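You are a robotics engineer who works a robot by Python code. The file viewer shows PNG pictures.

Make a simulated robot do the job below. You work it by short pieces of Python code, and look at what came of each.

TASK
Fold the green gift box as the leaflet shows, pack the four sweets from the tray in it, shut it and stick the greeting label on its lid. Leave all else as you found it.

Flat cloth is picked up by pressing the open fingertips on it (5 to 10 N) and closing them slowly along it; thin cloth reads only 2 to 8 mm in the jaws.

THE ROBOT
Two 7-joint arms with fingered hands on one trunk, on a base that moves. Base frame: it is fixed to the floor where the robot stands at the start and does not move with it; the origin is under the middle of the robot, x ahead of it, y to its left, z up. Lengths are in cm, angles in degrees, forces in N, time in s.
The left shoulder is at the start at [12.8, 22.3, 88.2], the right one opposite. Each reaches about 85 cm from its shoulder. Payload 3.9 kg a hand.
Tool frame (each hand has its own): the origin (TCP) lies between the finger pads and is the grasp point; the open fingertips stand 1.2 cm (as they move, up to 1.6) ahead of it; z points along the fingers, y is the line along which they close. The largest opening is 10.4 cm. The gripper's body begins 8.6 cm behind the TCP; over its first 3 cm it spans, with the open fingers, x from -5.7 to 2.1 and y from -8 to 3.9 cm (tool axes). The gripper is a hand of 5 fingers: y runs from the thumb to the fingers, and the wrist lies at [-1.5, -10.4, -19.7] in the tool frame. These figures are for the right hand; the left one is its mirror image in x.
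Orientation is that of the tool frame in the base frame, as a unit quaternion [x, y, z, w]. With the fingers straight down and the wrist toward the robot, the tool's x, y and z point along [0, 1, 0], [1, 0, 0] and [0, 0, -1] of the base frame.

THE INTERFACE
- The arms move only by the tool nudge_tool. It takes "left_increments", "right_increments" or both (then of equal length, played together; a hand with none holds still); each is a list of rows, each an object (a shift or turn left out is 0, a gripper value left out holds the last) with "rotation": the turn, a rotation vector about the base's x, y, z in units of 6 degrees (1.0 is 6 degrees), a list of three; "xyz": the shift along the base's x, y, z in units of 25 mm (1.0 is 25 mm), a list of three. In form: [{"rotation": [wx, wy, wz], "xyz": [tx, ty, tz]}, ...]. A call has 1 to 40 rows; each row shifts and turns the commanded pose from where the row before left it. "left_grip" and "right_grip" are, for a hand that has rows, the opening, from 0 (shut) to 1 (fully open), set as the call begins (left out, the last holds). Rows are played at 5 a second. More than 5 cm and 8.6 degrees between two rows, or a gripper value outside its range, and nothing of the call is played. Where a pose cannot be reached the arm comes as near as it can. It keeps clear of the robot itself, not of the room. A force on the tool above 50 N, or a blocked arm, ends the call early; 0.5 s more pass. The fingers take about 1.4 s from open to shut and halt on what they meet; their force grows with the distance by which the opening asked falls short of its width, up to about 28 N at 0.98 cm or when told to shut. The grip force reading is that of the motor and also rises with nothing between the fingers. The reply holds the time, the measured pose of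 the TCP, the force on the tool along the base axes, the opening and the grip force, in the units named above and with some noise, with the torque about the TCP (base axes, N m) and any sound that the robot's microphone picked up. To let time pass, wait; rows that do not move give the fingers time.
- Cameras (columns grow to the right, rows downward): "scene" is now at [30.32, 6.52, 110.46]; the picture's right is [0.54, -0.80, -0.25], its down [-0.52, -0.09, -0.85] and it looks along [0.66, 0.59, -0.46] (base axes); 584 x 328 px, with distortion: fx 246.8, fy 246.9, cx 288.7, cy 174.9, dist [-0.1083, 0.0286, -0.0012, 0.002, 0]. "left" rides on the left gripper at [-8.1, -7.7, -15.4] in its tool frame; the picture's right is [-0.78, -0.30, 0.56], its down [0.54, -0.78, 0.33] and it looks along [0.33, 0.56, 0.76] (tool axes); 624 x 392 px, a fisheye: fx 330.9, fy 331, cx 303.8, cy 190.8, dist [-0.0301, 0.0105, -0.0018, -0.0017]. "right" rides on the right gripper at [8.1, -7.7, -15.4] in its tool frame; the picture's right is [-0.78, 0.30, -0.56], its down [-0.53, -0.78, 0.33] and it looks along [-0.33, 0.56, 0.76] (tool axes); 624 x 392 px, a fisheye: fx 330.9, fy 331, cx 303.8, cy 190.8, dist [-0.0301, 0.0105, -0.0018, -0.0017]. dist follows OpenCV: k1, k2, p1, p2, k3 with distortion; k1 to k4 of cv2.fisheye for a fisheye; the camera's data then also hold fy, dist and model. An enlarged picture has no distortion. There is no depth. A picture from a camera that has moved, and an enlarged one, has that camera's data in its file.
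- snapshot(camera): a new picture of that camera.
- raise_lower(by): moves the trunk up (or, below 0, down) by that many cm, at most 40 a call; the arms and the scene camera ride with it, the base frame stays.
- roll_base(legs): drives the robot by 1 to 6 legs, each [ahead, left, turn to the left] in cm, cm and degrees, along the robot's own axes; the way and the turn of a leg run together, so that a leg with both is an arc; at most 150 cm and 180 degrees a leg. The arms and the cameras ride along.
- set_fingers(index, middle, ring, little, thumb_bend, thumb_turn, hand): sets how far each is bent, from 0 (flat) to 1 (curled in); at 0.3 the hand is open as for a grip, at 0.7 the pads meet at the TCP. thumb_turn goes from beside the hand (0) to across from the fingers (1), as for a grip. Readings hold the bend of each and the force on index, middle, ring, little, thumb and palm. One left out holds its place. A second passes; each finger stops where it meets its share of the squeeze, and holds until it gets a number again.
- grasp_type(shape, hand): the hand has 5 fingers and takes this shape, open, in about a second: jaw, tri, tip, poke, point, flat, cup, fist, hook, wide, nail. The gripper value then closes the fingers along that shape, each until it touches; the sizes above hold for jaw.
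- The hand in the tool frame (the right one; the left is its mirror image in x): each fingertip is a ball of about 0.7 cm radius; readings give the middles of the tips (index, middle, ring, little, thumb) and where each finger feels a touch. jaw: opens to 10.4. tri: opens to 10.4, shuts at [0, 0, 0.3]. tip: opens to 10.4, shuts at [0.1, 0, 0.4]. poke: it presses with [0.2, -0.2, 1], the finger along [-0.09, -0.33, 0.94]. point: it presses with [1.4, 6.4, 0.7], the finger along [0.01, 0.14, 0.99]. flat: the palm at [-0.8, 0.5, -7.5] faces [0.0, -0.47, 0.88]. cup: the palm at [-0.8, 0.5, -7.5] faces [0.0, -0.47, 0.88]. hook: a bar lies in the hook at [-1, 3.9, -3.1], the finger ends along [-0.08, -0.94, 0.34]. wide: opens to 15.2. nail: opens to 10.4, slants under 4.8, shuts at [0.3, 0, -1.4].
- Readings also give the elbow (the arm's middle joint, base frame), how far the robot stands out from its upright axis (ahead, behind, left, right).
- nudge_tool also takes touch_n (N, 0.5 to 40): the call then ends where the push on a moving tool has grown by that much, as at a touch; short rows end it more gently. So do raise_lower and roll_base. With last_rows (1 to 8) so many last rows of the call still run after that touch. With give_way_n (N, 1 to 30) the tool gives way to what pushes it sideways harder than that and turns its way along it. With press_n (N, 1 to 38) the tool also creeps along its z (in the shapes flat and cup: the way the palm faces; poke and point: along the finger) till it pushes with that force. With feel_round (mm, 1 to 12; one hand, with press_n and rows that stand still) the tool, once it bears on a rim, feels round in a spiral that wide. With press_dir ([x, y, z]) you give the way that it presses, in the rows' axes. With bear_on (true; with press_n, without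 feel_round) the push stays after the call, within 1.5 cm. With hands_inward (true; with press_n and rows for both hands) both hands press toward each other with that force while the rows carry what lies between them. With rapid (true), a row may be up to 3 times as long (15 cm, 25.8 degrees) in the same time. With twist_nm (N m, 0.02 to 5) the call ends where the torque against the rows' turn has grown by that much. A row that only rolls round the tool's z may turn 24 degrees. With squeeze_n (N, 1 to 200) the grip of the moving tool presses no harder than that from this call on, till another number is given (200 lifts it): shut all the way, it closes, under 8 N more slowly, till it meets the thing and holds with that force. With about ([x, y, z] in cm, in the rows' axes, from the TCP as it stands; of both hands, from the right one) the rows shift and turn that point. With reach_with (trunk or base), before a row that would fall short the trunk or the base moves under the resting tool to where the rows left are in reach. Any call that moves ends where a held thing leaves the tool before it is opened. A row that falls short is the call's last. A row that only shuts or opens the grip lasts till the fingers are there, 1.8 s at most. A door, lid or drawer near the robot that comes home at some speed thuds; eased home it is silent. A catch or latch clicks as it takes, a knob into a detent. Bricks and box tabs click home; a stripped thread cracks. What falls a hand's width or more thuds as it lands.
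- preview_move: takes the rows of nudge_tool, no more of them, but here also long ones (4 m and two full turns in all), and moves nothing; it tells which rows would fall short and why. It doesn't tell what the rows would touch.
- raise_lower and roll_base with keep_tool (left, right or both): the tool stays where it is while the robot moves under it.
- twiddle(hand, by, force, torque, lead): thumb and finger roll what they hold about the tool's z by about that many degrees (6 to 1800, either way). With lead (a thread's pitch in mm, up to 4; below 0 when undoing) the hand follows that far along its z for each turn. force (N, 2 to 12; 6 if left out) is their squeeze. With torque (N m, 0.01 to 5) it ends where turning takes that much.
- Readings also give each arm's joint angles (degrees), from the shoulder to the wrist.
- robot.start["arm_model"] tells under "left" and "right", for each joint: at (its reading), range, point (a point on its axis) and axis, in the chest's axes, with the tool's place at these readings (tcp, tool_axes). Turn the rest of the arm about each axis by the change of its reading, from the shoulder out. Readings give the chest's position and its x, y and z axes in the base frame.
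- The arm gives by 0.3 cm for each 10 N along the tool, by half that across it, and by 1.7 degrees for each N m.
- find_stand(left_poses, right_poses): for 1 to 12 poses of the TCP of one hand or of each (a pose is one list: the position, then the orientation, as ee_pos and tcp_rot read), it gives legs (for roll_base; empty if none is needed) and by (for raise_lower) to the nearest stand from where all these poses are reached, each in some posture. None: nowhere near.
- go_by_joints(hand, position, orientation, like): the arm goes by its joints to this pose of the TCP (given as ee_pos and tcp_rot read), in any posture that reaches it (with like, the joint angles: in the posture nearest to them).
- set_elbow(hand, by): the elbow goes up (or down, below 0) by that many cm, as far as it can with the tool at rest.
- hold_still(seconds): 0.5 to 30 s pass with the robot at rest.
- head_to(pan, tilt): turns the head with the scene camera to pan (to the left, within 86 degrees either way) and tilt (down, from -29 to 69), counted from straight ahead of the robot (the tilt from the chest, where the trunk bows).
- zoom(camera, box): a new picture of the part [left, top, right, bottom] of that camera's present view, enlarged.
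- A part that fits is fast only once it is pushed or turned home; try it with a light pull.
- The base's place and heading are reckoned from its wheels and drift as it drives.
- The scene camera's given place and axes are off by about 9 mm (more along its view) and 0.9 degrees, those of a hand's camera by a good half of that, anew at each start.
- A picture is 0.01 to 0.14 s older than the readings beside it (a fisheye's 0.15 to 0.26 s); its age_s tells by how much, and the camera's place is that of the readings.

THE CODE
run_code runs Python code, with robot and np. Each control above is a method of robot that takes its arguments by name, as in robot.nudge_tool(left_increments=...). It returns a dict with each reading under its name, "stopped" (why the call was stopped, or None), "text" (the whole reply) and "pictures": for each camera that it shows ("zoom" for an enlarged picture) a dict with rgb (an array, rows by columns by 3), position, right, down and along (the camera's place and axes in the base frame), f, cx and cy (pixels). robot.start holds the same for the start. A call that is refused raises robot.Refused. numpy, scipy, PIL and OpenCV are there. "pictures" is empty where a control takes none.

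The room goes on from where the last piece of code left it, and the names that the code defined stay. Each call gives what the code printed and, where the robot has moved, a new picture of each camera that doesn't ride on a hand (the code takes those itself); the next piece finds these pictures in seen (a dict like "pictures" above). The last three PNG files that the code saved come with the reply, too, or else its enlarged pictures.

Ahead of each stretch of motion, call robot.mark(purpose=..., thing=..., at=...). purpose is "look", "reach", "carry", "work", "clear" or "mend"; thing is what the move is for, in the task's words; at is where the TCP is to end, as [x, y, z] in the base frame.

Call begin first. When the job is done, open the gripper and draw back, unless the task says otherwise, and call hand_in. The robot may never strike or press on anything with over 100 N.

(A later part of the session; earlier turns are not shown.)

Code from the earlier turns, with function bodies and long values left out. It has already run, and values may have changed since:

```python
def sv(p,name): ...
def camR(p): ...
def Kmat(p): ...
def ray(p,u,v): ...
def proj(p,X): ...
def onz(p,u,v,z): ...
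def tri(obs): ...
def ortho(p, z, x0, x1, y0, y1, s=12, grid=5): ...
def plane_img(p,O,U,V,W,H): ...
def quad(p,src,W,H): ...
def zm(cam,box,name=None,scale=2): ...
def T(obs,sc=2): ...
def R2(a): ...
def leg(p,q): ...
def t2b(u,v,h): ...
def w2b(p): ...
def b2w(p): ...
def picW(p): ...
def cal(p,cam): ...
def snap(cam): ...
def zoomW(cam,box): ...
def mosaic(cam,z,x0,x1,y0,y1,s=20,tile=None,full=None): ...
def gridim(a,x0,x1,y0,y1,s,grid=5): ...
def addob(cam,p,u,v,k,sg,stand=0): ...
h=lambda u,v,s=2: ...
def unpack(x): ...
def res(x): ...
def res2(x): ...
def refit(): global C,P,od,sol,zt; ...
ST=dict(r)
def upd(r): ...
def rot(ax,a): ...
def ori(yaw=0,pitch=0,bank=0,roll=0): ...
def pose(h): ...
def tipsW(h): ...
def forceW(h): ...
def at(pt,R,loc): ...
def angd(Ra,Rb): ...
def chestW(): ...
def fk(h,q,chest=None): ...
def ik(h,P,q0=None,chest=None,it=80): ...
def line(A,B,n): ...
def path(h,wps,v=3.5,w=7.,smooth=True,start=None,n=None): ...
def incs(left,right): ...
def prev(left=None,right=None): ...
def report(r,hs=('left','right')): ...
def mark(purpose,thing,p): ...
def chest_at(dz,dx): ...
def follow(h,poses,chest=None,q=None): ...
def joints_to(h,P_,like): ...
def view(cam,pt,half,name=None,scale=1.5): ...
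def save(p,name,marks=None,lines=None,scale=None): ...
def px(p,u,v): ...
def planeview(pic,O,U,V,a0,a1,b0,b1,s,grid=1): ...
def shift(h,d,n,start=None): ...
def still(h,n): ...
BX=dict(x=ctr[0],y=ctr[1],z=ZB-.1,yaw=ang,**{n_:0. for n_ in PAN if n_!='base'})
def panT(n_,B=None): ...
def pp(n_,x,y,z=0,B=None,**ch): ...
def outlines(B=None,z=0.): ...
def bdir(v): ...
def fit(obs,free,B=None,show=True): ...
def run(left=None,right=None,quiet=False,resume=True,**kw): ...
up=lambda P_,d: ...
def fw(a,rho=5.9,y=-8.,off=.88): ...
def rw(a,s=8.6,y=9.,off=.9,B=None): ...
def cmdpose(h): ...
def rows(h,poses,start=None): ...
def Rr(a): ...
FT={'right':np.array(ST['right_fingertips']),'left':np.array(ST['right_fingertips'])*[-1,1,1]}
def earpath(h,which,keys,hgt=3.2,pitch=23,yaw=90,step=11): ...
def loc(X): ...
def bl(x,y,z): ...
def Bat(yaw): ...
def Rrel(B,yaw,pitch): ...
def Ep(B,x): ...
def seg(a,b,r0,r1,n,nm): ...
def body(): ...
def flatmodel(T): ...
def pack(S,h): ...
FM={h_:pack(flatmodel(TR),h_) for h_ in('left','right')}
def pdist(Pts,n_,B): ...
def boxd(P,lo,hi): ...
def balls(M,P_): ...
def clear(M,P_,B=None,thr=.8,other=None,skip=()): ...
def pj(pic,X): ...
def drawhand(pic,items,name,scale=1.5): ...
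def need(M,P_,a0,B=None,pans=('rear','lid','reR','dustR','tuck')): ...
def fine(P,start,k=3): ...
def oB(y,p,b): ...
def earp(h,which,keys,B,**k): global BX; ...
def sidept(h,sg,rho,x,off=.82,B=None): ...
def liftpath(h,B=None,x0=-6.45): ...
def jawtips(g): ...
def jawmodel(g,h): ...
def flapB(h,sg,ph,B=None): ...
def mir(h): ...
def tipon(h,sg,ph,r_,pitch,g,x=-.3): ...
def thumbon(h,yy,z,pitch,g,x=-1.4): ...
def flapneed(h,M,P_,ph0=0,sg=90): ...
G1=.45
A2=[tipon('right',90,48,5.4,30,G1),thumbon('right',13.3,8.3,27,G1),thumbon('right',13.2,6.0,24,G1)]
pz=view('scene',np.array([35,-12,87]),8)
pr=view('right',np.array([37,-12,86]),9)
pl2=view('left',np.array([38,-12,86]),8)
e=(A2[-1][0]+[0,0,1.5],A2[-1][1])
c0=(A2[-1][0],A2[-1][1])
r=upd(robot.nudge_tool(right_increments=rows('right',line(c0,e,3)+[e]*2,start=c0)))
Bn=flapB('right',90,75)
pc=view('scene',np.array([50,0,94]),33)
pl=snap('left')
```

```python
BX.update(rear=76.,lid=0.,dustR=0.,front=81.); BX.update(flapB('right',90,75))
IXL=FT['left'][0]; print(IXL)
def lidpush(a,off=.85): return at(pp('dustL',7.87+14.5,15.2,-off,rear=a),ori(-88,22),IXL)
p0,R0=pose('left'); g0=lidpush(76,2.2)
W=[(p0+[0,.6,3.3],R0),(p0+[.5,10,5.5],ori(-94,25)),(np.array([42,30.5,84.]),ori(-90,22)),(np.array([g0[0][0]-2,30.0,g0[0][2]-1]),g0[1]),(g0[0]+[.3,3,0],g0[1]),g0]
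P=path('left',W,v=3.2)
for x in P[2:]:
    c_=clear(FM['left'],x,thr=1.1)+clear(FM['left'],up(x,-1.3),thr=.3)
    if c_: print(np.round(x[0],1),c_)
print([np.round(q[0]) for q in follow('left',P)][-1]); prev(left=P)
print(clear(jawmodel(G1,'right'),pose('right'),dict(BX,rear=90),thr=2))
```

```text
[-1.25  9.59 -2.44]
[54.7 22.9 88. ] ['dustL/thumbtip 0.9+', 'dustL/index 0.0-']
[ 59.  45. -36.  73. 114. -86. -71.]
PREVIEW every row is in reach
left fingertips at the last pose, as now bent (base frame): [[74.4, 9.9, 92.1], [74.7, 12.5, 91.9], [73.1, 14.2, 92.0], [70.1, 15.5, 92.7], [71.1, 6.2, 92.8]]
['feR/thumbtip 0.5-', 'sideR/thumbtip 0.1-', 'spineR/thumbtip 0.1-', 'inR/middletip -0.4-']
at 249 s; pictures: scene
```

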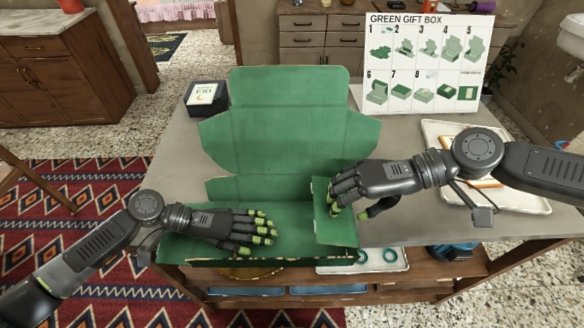

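```python
def lidpush(a,off=.85): return at(pp('dustL',7.87+14.8,15.7,-off,rear=a),ori(-88,22),IXL)
g0=lidpush(76,2.2)
W=[(p0+[0,.6,3.3],R0),(p0+[.5,10,5.5],ori(-94,25)),(np.array([42,30.5,84.]),ori(-90,22)),(np.array([g0[0][0]-2,30.0,g0[0][2]-1]),g0[1]),(g0[0]+[.3,3,0],g0[1]),g0]
mark('mend','rear wall of the gift box',g0[0])
r=run(left=path('left',W,v=3.2)); print(pose('left')[0]-g0[0], ST['right_finger forces'])
pc=view('scene',np.array([48,0,90]),33); save(pc,'a.png',lines=outlines(BX),scale=2)
pl=snap('left'); save(pl,'b.png',lines=outlines(BX),scale=2)
```

```text
t 252.7 stopped: None
  >> right_touch: [-, [-1.16, 3.0, 1.13], -, -, -]
  >> left joints allow a turn about the tool's z of: [100.0, -230.0]
  >> stops so far: 1, the hardest at 54 N
  left p [54.72 23.46 86.55] z [ 0.01 -0.35 -0.94] y [ 0.04 -0.94  0.35] F [ 0.03  0.41 -0.7 ] w 0.01 ff [0.0, 0.1, 0.1, 0.1, 0.0, 0.0]
[-0.08  0.04 -1.7 ] [0.0, 3.3, 0.1, 0.0, 0.1, 0.0]
at 253 s; pictures: scene, a.png, b.png
```

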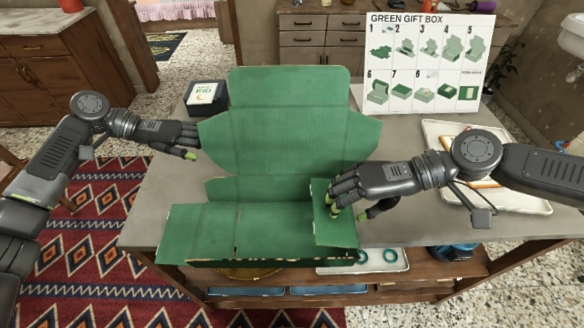

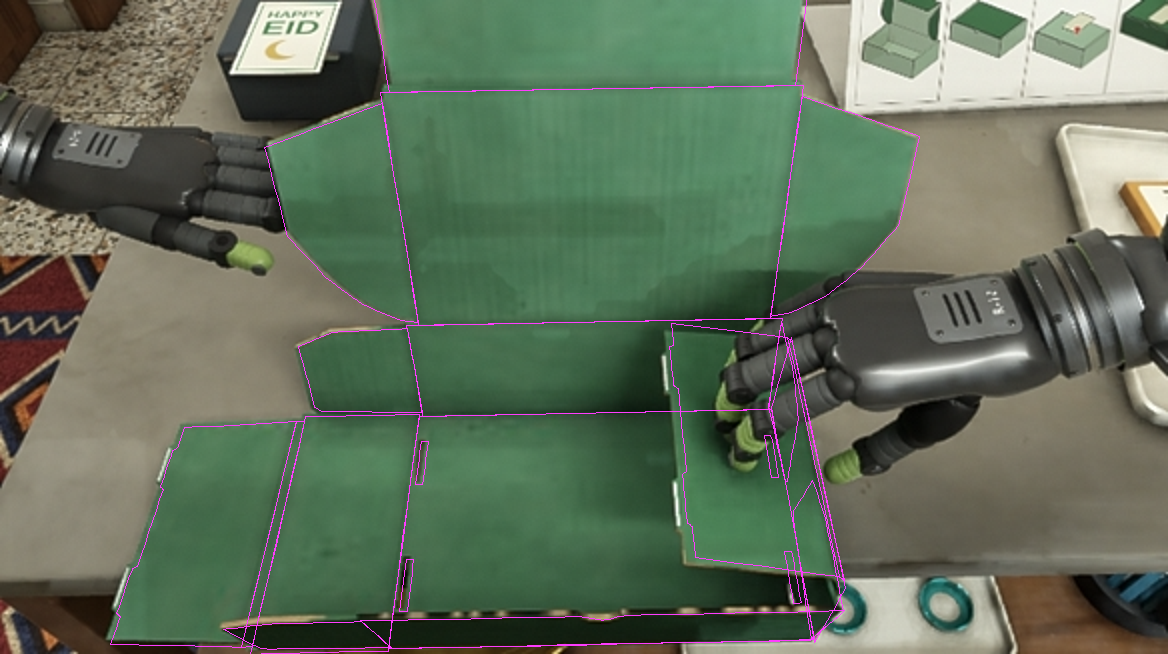

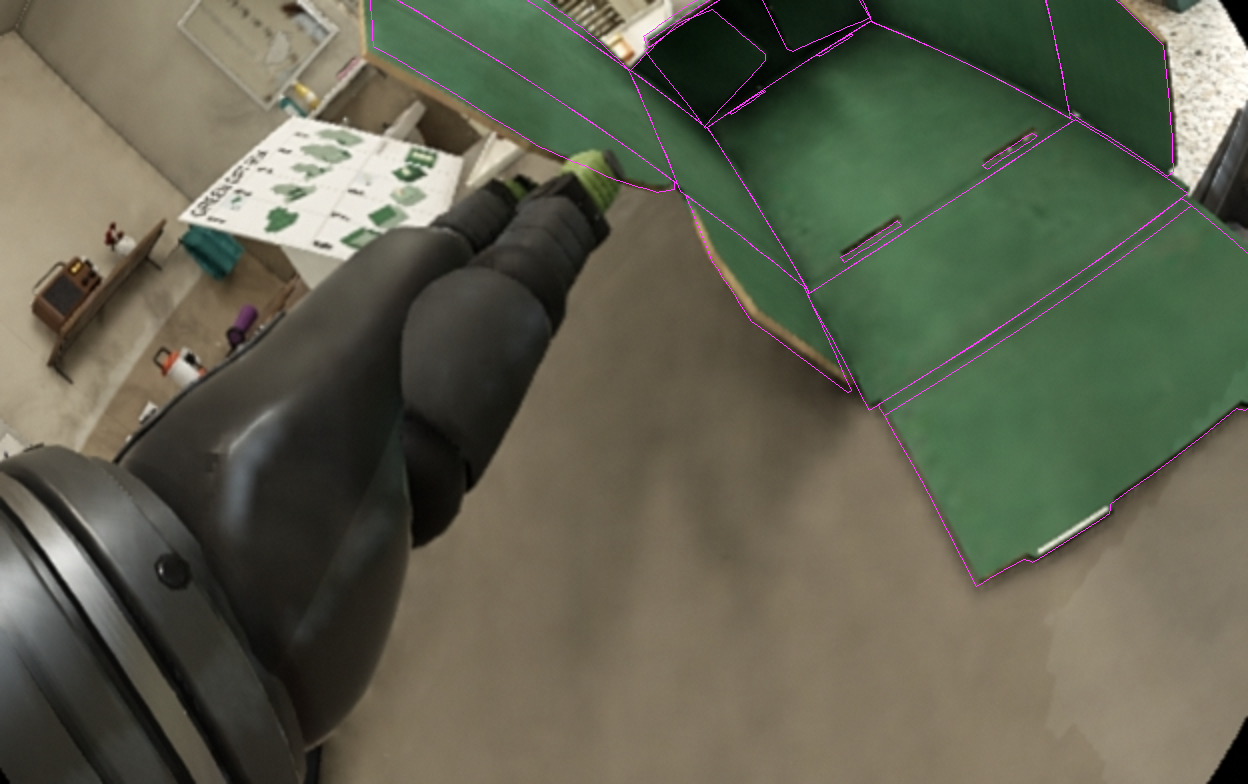

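```python
print(pose('right')[0],forceW('right'))
W=[lidpush(77),lidpush(83),lidpush(88.5)]
mark('work','rear wall of the gift box',W[-1][0])
P=path('left',W,v=1.0)
r=run(left=P+[P[-1]]*2); print(pose('right')[0],ST['right_finger forces'])
Bn=dict(BX,rear=88)
pc=view('scene',np.array([46,0,90]),33); save(pc,'a.png',lines=outlines(Bn),scale=2)
pl=snap('left'); save(pl,'b.png',lines=outlines(Bn),scale=2)
pr=view('right',np.array([40,-12,86]),12); save(pr,'c.png',lines=outlines(Bn),scale=1.5)
```

```text
[ 39.02 -10.93  89.13] [ 0.16 -0.16  2.9 ]
t 256.1 stopped: None
  >> left_mean force: [-0.28, 0.11, -0.03]
  >> right_mean force: [0.52, -0.37, 1.42]
  >> right_touch: [-, [-0.94, 2.84, 1.2], -, -, -]
  >> left joints allow a turn about the tool's z of: [120.0, -220.0]
  >> stops so far: 1, the hardest at 54 N
  left p [49.87 23.44 89.22] z [ 0.01 -0.37 -0.93] y [ 0.03 -0.93  0.37] F [0.03 0.1  0.  ] w 0.01 ff [0.1, 0.0, 0.1, 0.1, 0.1, 0.1]
[ 39.08 -11.07  89.06] [0.0, 1.3, 0.0, 0.0, 0.1, 0.1]
at 256 s; pictures: scene, a.png, b.png, c.png
```

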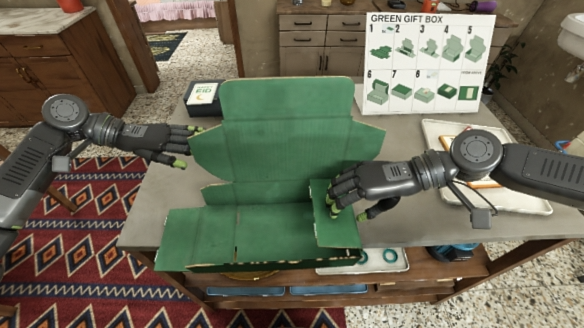

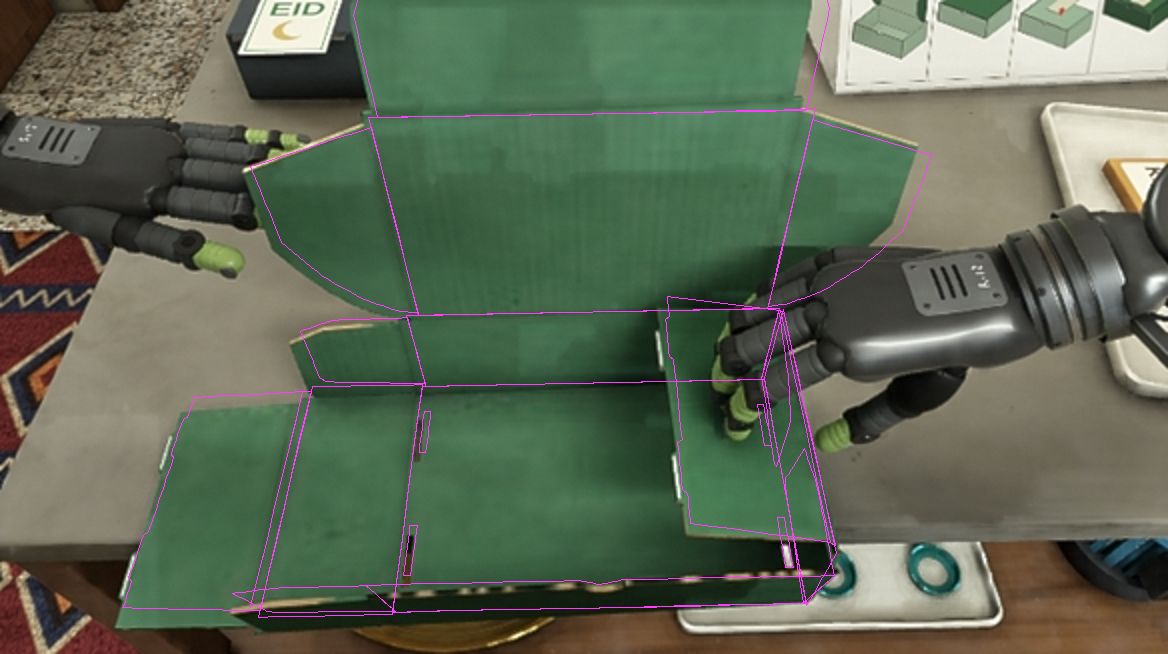

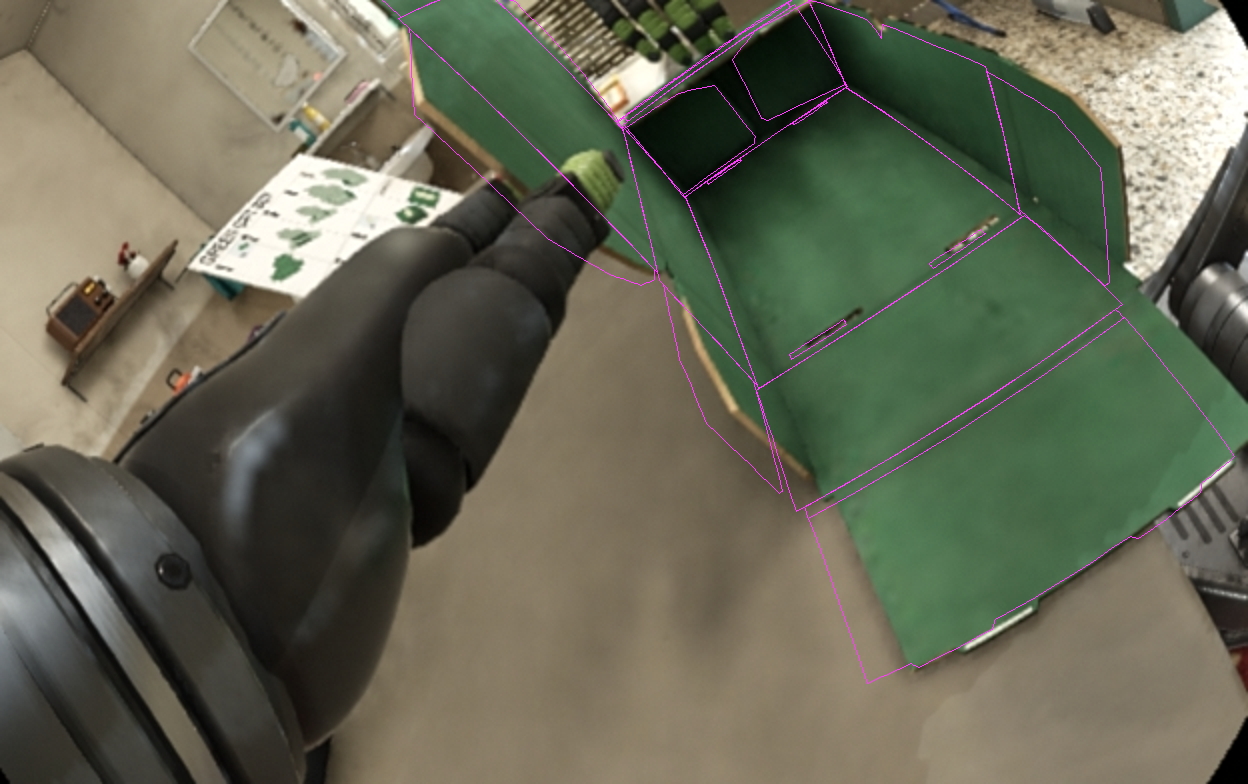

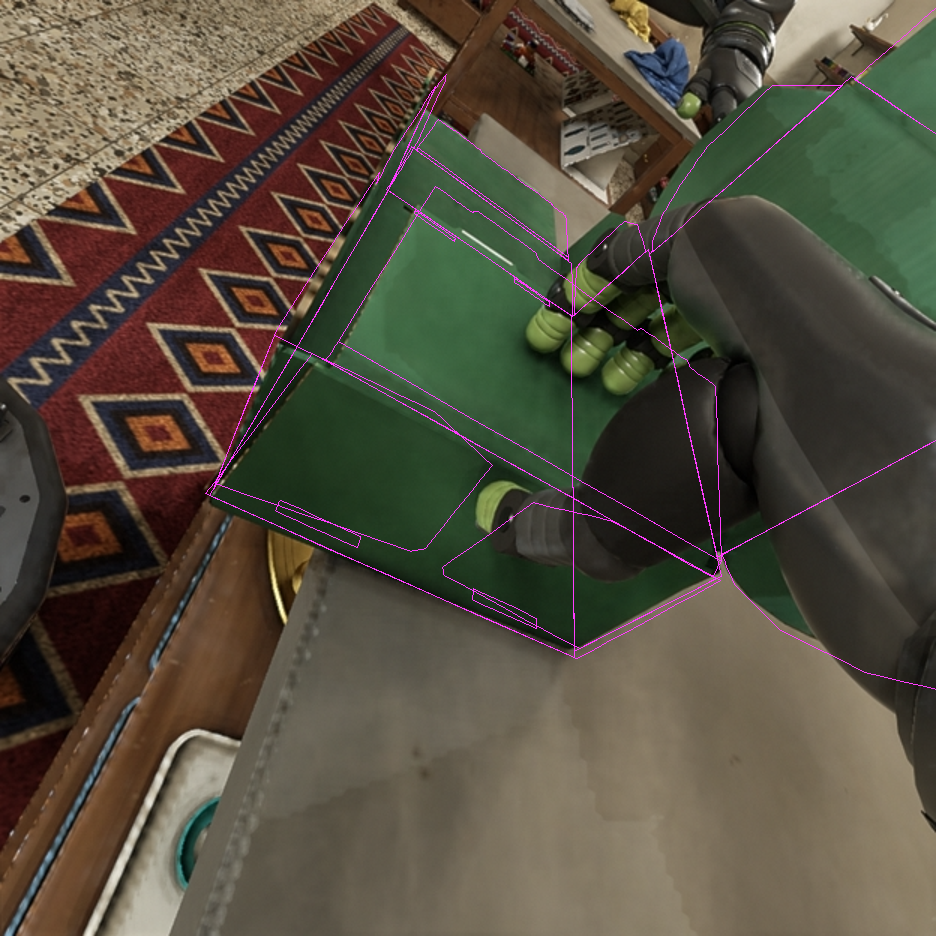

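```python
BX.update(rear=86)
fit([(px(pl,843,326),'base',4.15,11.52,.1),(px(pl,973,234),'base',-4.15,11.52,.1),(px(pl,917,669),'inL',7.3,28.1,.1),(px(pc,418,441),'base',4.15,11.52,.1),(px(pc,407,560),'base',-4.15,11.52,.1),
     (px(pc,117,628),'inL',-7.3,28.1,.1),(px(pc,183,411),'inL',7.3,28.1,.1),(px(pr,210,499),'sideR',-8,-12.15),(px(pr,572,657),'sideR',8,-12.15),
     (px(pc,291,342),'reL',13.85,19.25),(px(pl,733,408),'reL',13.85,19.25),(px(pc,244,171),'dustL',27.9,17.95),(px(pc,917,147),'dustR',27.9,-17.95),(px(pc,232,610),'feL',-13.85,19.25),(px(pc,598,588),'front',-14.5,0)],['x','y','yaw','rear','lid','front'])
print(loc(tipsW('right')))
```

```text
{'x': 39.78, 'y': -0.37, 'yaw': 2.26, 'rear': 87.31, 'lid': -2.83, 'front': 83.77} res [0.53 0.26 0.34 0.2  0.27 0.22 0.22 0.32 0.34 0.17 0.25 0.08 0.16 0.04 0.3 ]
[[ -1.59  -7.71   9.77]
 [  0.09  -7.73   9.72]
 [  1.67  -7.92  10.09]
 [  3.27  -8.25  11.25]
 [ -1.12 -13.49   7.25]]
at 256 s; pictures: none, as the robot has not moved
```

```python
A3=[thumbon('right',13.2,5.9,23,G1,x=-1.2),thumbon('right',13.1,4.3,17,G1,x=-1.2),thumbon('right',13.1,2.9,9,G1,x=-1.2)]
mark('work','right inner wall of the gift box',A3[-1][0])
P=path('right',A3,v=.5,w=2)
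r=run(right=P,touch_n=6); print(loc(tipsW('right')))
Bn=flapB('right',90,140)
pc=view('scene',np.array([41,-8,85]),20); save(pc,'a.png',lines=outlines(Bn),scale=2)
pl=view('left',np.array([40,-10,85]),12); save(pl,'b.png',lines=outlines(Bn),scale=1.5)
```

```text
t 259.1 stopped: None
  >> right_touch: [[0.6, 2.46, 0.72], [-1.09, 2.53, 0.61], -, -, -]
  >> right joints allow a turn about the tool's z of: [20.0, -170.0]
  >> stops so far: 1, the hardest at 54 N
  right p [ 39.05 -10.44  84.35] z [-0.    0.15 -0.99] y [-0.03  0.99  0.15] F [0.08 0.92 2.8 ] w 4.71 ff [1.3, 1.3, 0.0, 0.1, 0.1, 0.1]
[[ -1.6   -6.99   4.33]
 [ -0.05  -6.98   4.3 ]
 [  1.59  -6.99   4.61]
 [  3.18  -6.96   5.81]
 [ -1.04 -13.19   3.35]]
at 259 s; pictures: scene, a.png, b.png
```

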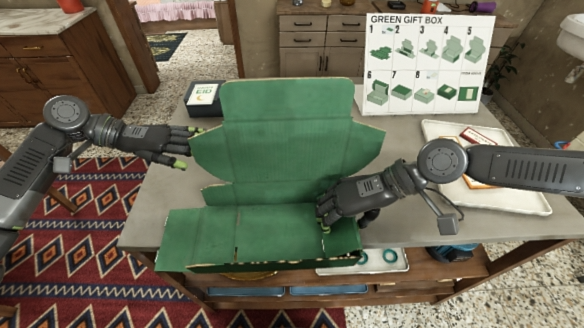

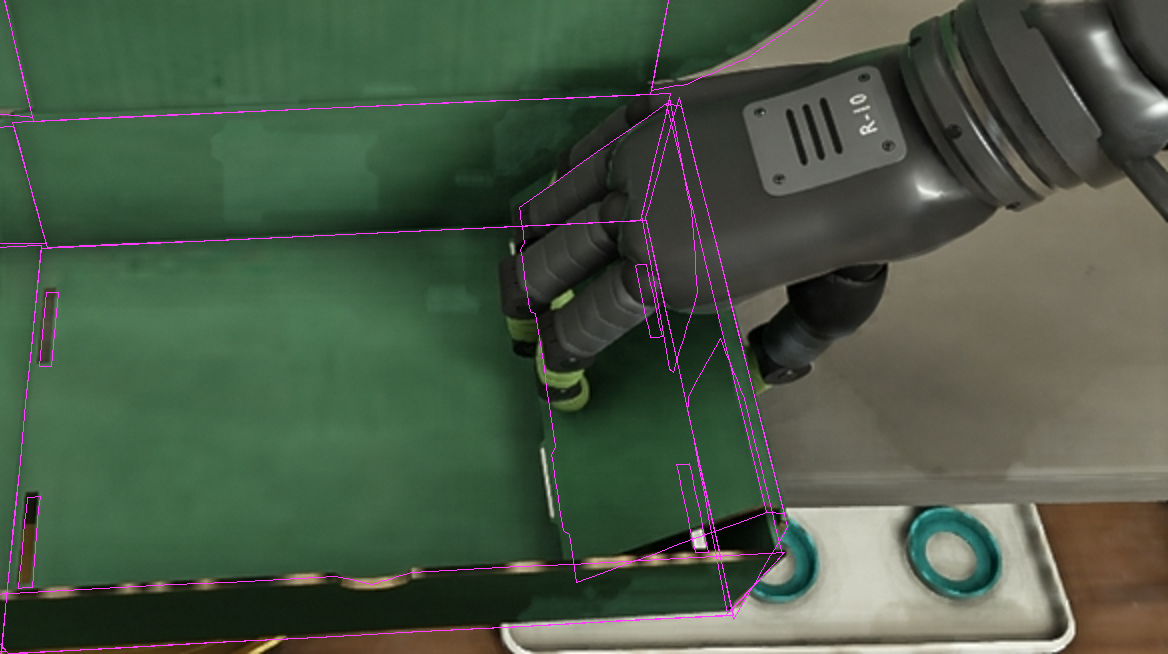

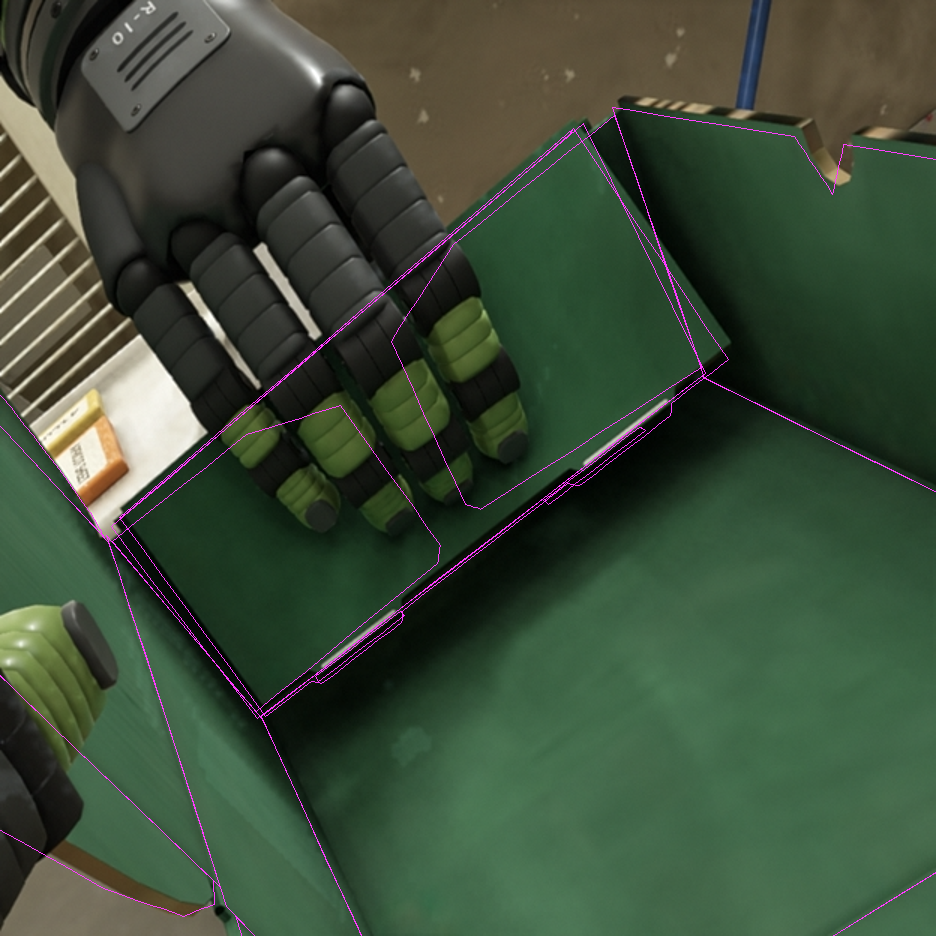

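```python
mark('work','right inner wall of the gift box',thumbon('right',13.1,2.0,7,.08,x=-1.2)[0])
t1=thumbon('right',13.3,2.3,8,.27,x=-1.2); t2=thumbon('right',13.1,1.9,7,.085,x=-1.2)
r=run(right=line(pose('right'),t1,2),right_grip=.27); print(loc(tipsW('right')))
r=run(right=line(pose('right'),t2,2)+[t2]*4,right_grip=0.); print(loc(tipsW('right')))
Bn=flapB('right',90,180)
pc=view('scene',np.array([41,-8,85]),20); save(pc,'a.png',lines=outlines(Bn),scale=2)
pl=view('left',np.array([40,-10,84]),11); save(pl,'b.png',scale=1.5)
```

```text
t 260.0 stopped: None
  >> right_touch: [[0.62, 2.38, 0.6], [-1.07, 2.43, 0.6], [-2.74, 2.15, 0.41], -, [-0.09, -1.93, 0.43]]
  >> right joints allow a turn about the tool's z of: [20.0, -170.0]
  >> stops so far: 1, the hardest at 54 N
  right p [ 38.96 -11.89  83.46] z [-0.    0.14 -0.99] y [-0.05  0.99  0.14] F [0.06 0.19 2.1 ] w 4.02 ff [1.2, 0.6, 0.8, 0.0, 3.1, 0.0]
[[ -1.83  -8.57   3.22]
 [ -0.19  -8.48   3.28]
 [  1.45  -8.75   3.63]
 [  3.05  -8.97   4.83]
 [ -1.27 -13.94   2.57]]
t 262.1 stopped: None
  >> left_mean force: [-0.05, -0.06, -0.23]
  >> left_touch: [[-1.9, 8.28, -3.84], -, -, -, -]
  >> right_mean force: [1.24, -0.55, 5.56]
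  >> right_touch: [[0.67, 1.68, 0.5], [-1.08, 1.71, 0.35], [-2.72, 1.59, -0.01], -, [0.0, -1.0, 0.18]]
  >> right joints allow a turn about the tool's z of: [20.0, -170.0]
  >> stops so far: 1, the hardest at 54 N
  right p [ 39.13 -12.32  82.87] z [-0.    0.12 -0.99] y [-0.04  0.99  0.12] F [-1.38 -0.71  8.8 ] w 2.67 ff [9.0, 5.2, 2.4, 0.1, 18.0, 0.0]
[[ -1.7   -9.73   2.55]
 [ -0.09  -9.84   2.64]
 [  1.59  -9.93   3.02]
 [  3.   -10.04   4.07]
 [ -1.13 -13.37   2.38]]
at 262 s; pictures: scene, a.png, b.png
```

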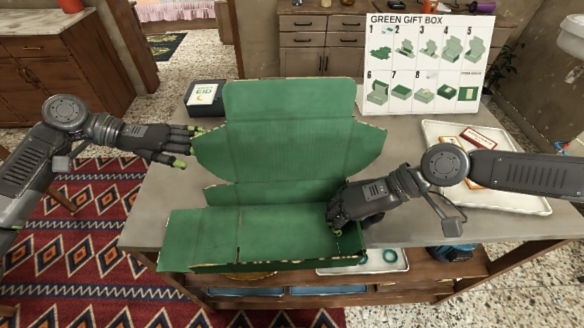

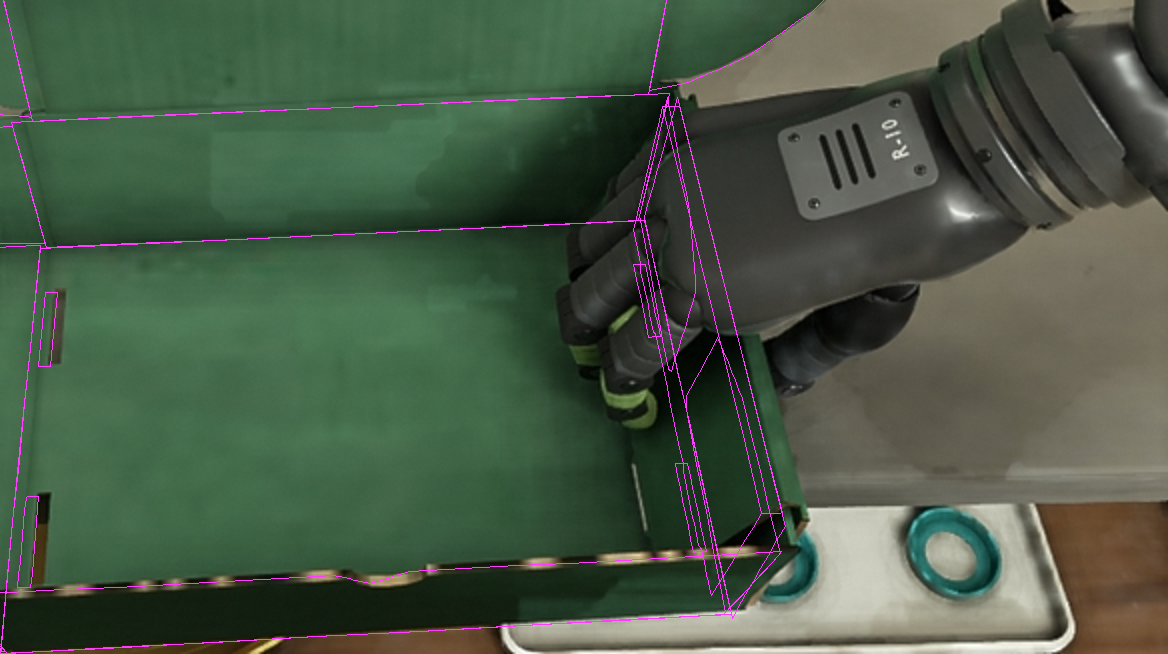

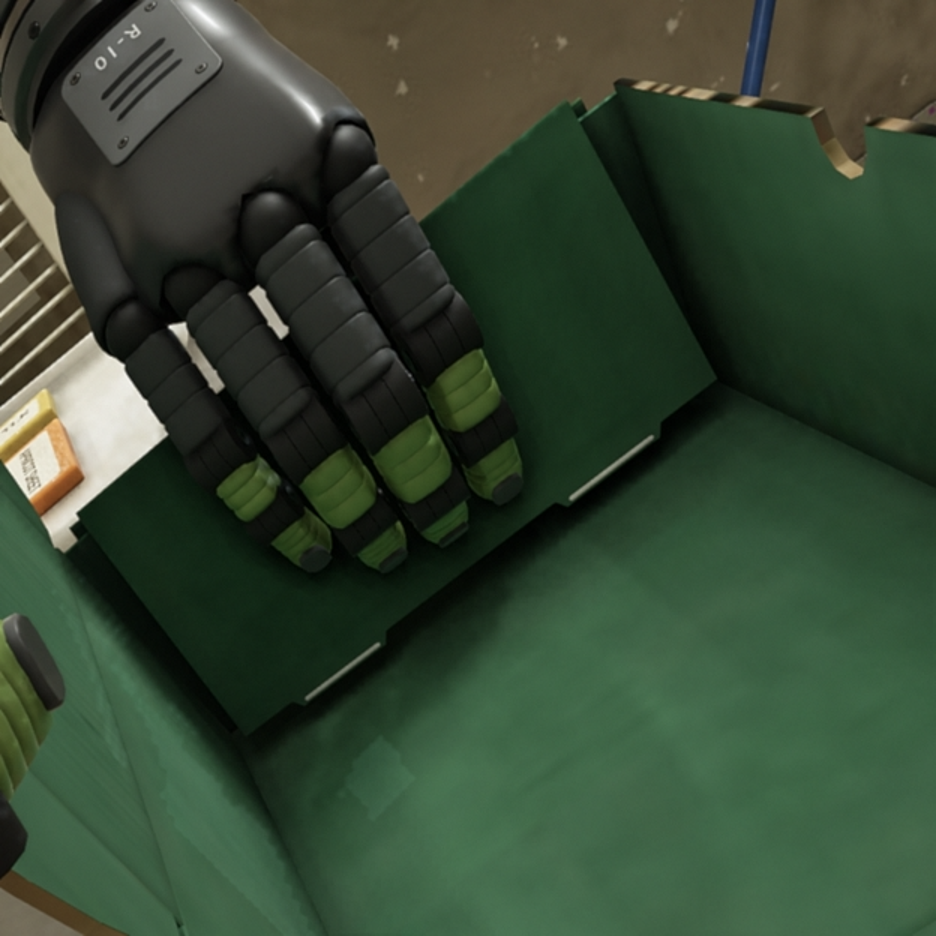

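```python
print(r['text'][r['text'].find('right_ee_pos'):][:900])
pl=view('left',pp('base',-4,-10.5,.5),4.5); save(pl,'a.png',scale=1.5)
pz=view('scene',pp('base',-6,-11.5,5),6); save(pz,'b.png',scale=2)
pr=snap('right'); save(pr,'c.png',scale=2)
```

```text
right_ee_pos: [104.72, 4.71, 82.87]
right_tcp_rot: [0.818, -0.572, -0.036, 0.05]
right_force: [1.1, -1.1, 8.8]
right_mean force: [1.24, -0.55, 5.56]
right_moment: [-0.01, -0.05, 0.12]
right_gripper_width: 2.67
right_finger_force: 23.3
right_shape: jaw
right_bend: [0.6, 0.59, 0.6, 0.62, 0.61, 1.0]
right_finger forces: [9.0, 5.2, 2.4, 0.1, 18.0, 0.0]
right_fingertips: [[0.58, 2.16, 0.39], [-1.03, 2.06, 0.29], [-2.72, 2.02, -0.1], [-4.13, 2.04, -1.15], [0.01, -1.47, 0.11]]
right_touch: [[0.67, 1.68, 0.5], [-1.08, 1.71, 0.35], [-2.72, 1.59, -0.01], -, [0.0, -1.0, 0.18]]
right_joint angles: [102.5, 57.7, -114.1, 118.3, 119.6, -37.8, -53.6]
right_elbow: [144.28, 2.91, 110.5]
right joints allow a turn about the tool's z of: [20.0, -170.0]
trunk travel left (down, up): [-21.2, 18.0]
robot x, y, heading: [104.43, -34.27, 107.7]
stands out: [54.3, 41.0, 55.5, 56.4]
chest position: [104.2, -33.84,
at 262 s; pictures: a.png, b.png, c.png
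```

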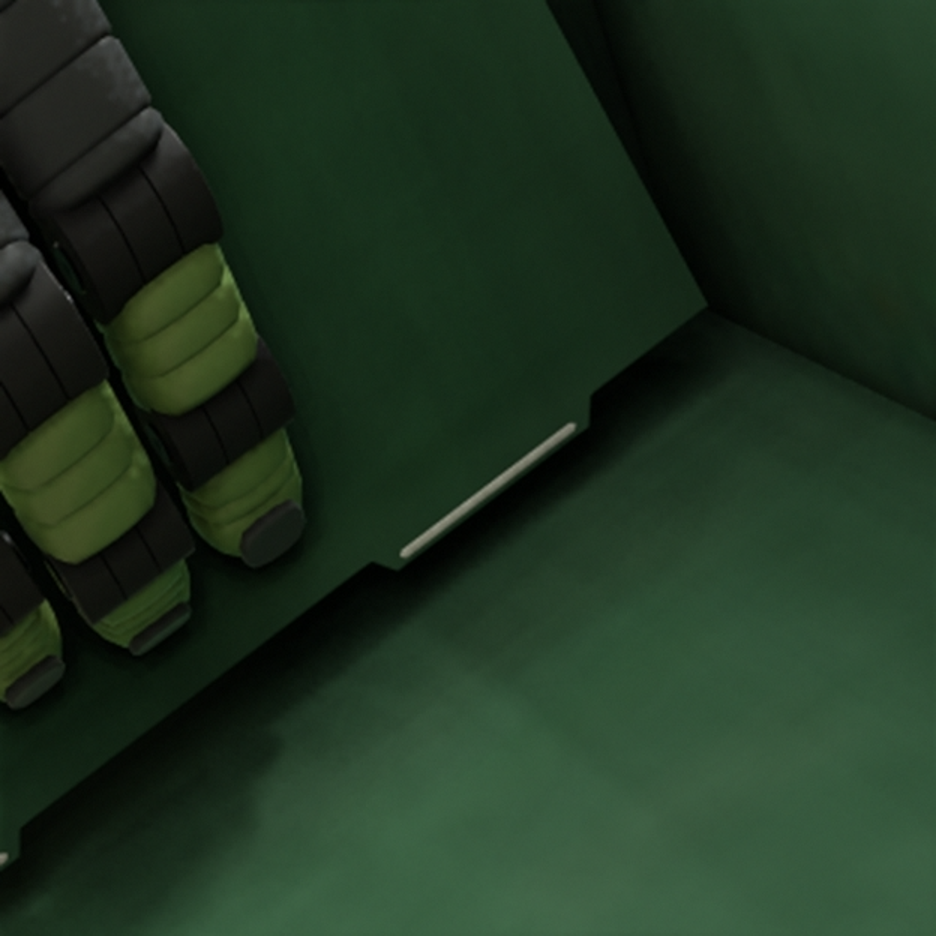

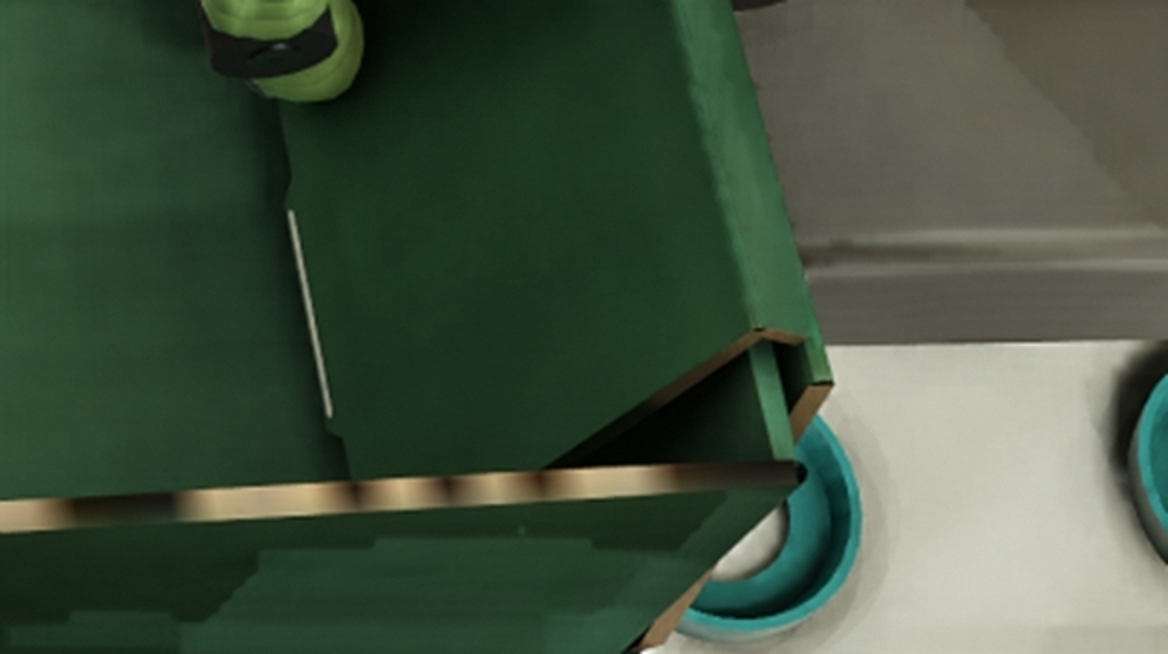

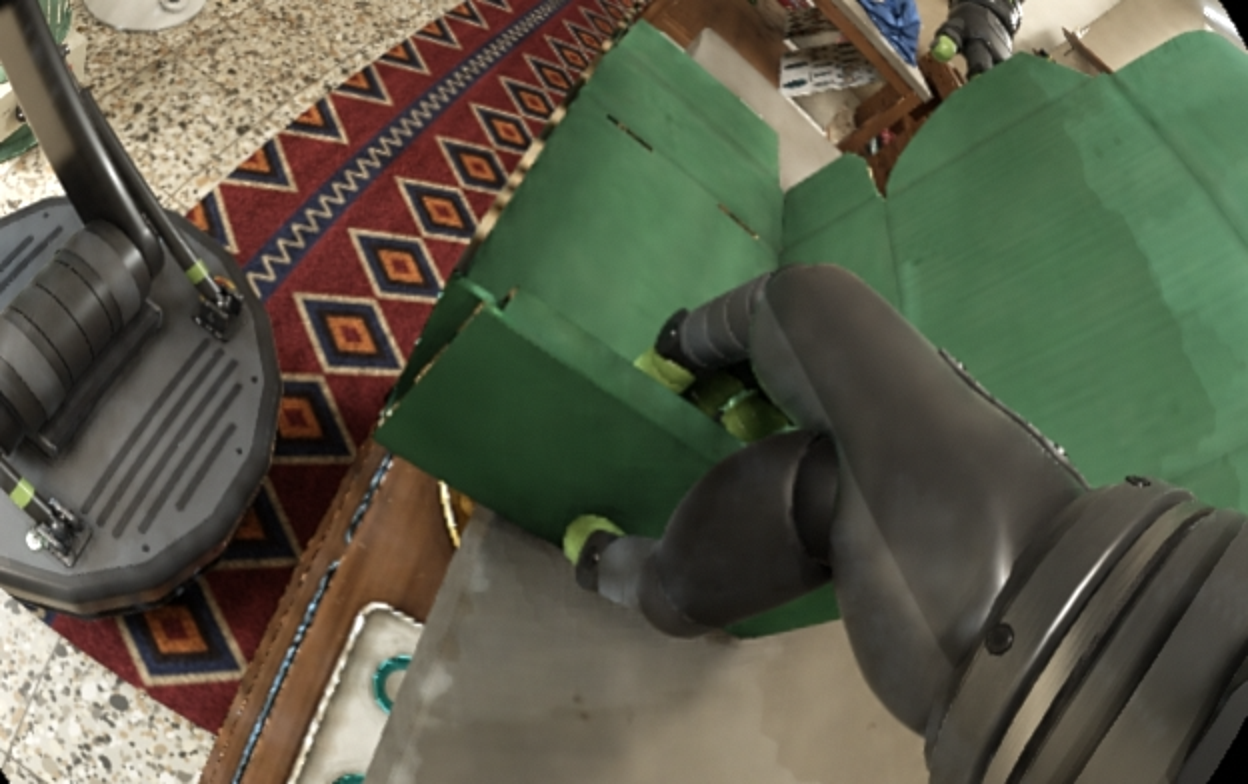

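```python
Bn=flapB('right',88.5,165); Bn.update(spineR=55,inR=110,feR=89)
obs=[(px(pc,58,328),'base',4.15,11.52,.1),(px(pc,38,540),'base',-4.15,11.52,.1),(px(pc,394,581),'front',-14.5,0),(px(pz,795,472),'front',-15.6,-11.9),(px(pz,821,384),'sideR',-8,-19.95),
     (px(pz,761,332),'spineR',-7.6,-20.55),(px(pz,310,313),'inR',-4.15,-28.25),(px(pl,488,490),'inR',-4.15,-28.25),(px(pl,707,303),'inR',-7.3,-28.1,-.1),(px(pr,375,437),'sideR',-8,-12.15,-.1),(px(pr,484,304),'sideR',-8,-19.95,-.1),(px(pr,515,291),'spineR',-7.6,-20.55)]
fit(obs,['x','y','yaw','front','sideR','spineR','inR'],B=Bn)
save(pz,'b.png',lines=outlines(Bn),scale=2)
pr2=view('right',pp('base',-7.5,-12,7.5,B=Bn),2.5); save(pr2,'c.png',lines=outlines(Bn),scale=1.5)
pl2=view('left',pp('base',7.5,-12,7,B=Bn),4); save(pl2,'a.png',lines=outlines(Bn),scale=1.5)
```

```text
{'x': 39.88, 'y': -0.78, 'yaw': 2.92, 'front': 82.83, 'sideR': 87.82, 'spineR': 83.6, 'inR': 77.07} res [0.05 0.15 0.17 0.07 0.19 0.05 0.19 0.44 0.37 0.37 0.23 0.26]
at 262 s; pictures: b.png, c.png, a.png
```

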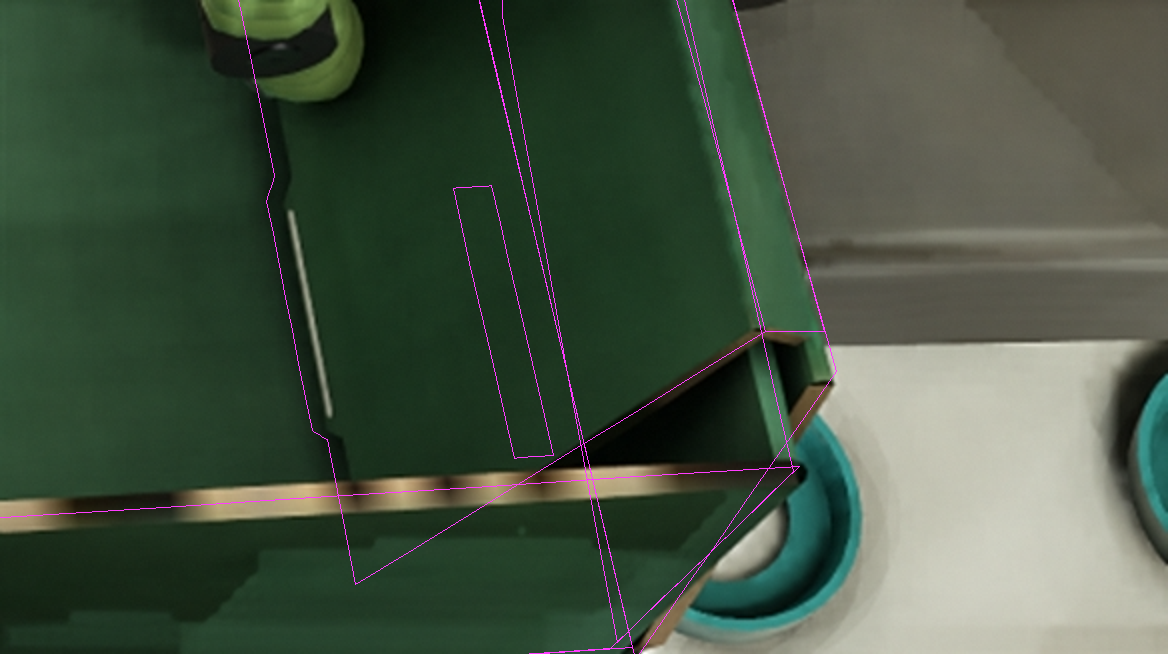

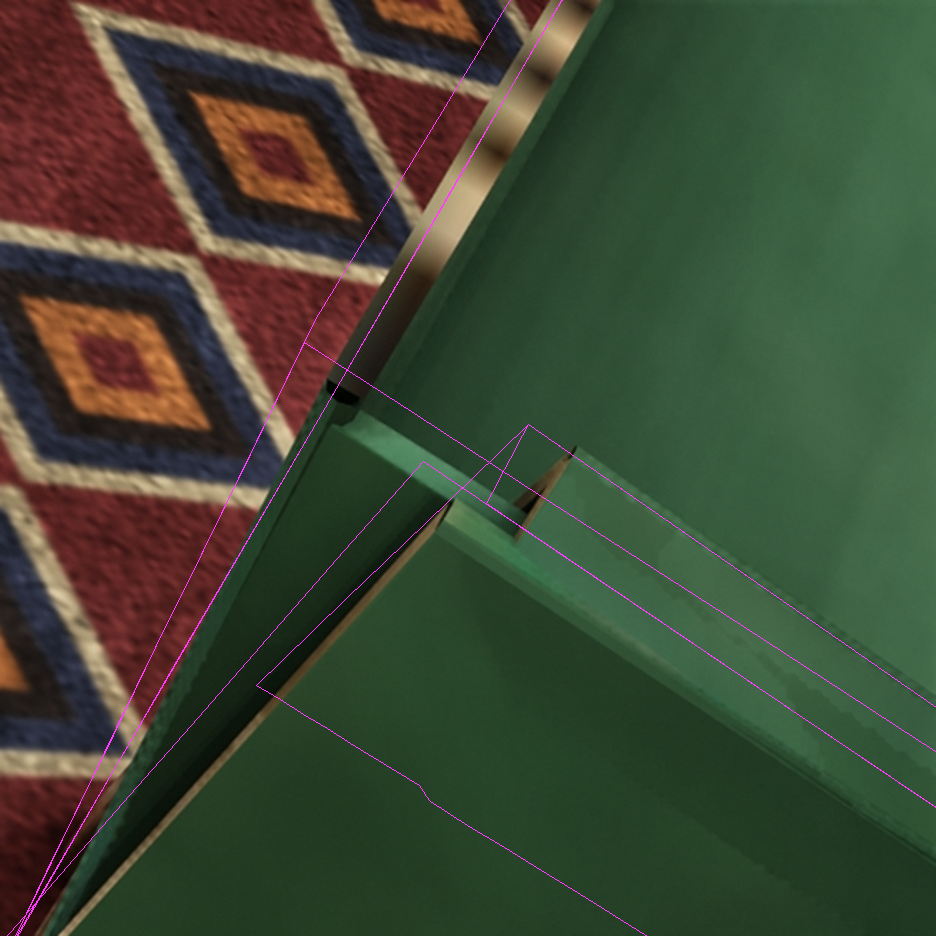

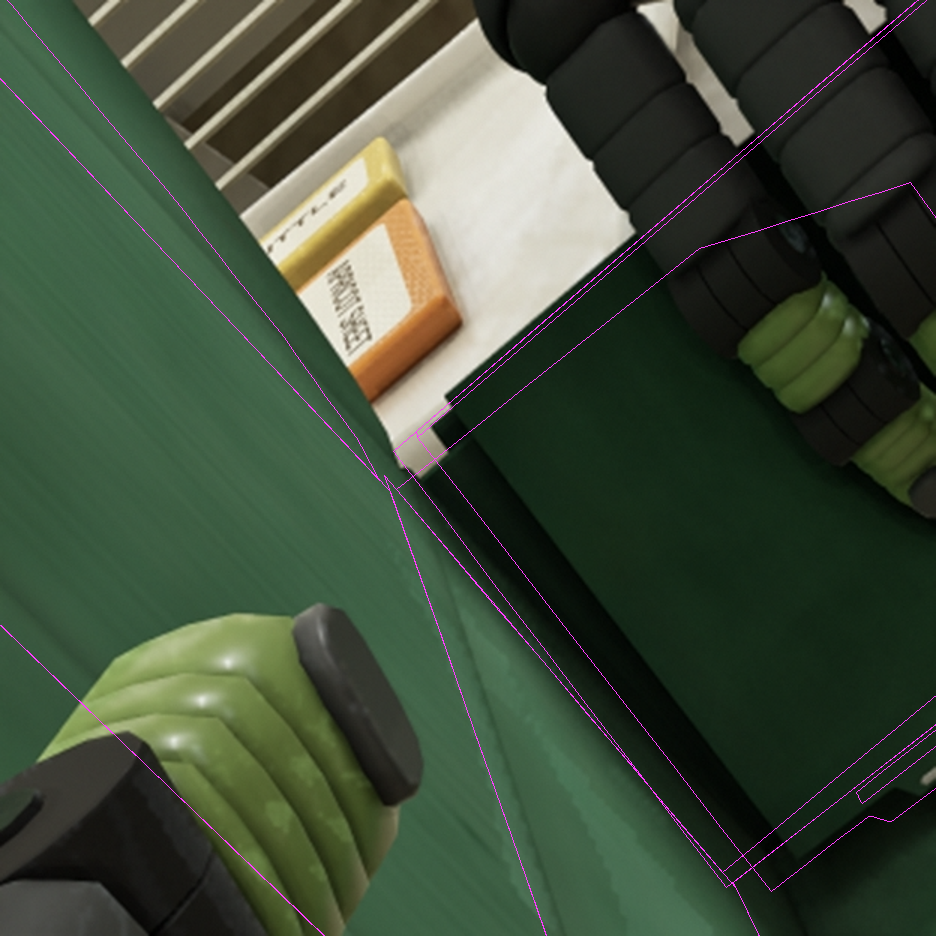

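```python
BX.update({k:Bn[k] for k in('x','y','yaw','front')}); BX.update(feR=89.5,reR=90,sideR=88,spineR=70,inR=92)
p,R=pose('right')
def ontool(u,v,x):
    o,d=ray(*px(pr,u,v)); o=(o-p)@R; d=d@R; t=(x-o[0])/d[0]; return o+t*d,t
for nm,u,v,w_,x in(('tip',593,541,54,0),('ip',612,562,66,.1),('mcp',680,590,92,.3),('mid',745,528,150,.5),('base',835,492,125,.8)):
    X,t=ontool(u,v,x); print(nm,X,'r',round(w_/2/2/331*t,2))
print('wall top in tool',(pp('sideR',-1,-19.95,-.1)-p)@R)
```

```text
tip [ 0.   -1.77 -0.4 ] r 0.76
ip [ 0.1  -2.68 -1.95] r 0.84
mcp [ 0.3  -3.88 -5.34] r 0.95
mid [ 0.5  -2.88 -7.11] r 1.44
base [ 0.8  -2.87 -9.51] r 1.04
wall top in tool [-0.35 -0.46 -5.26]
at 262 s; pictures: none, as the robot has not moved
```

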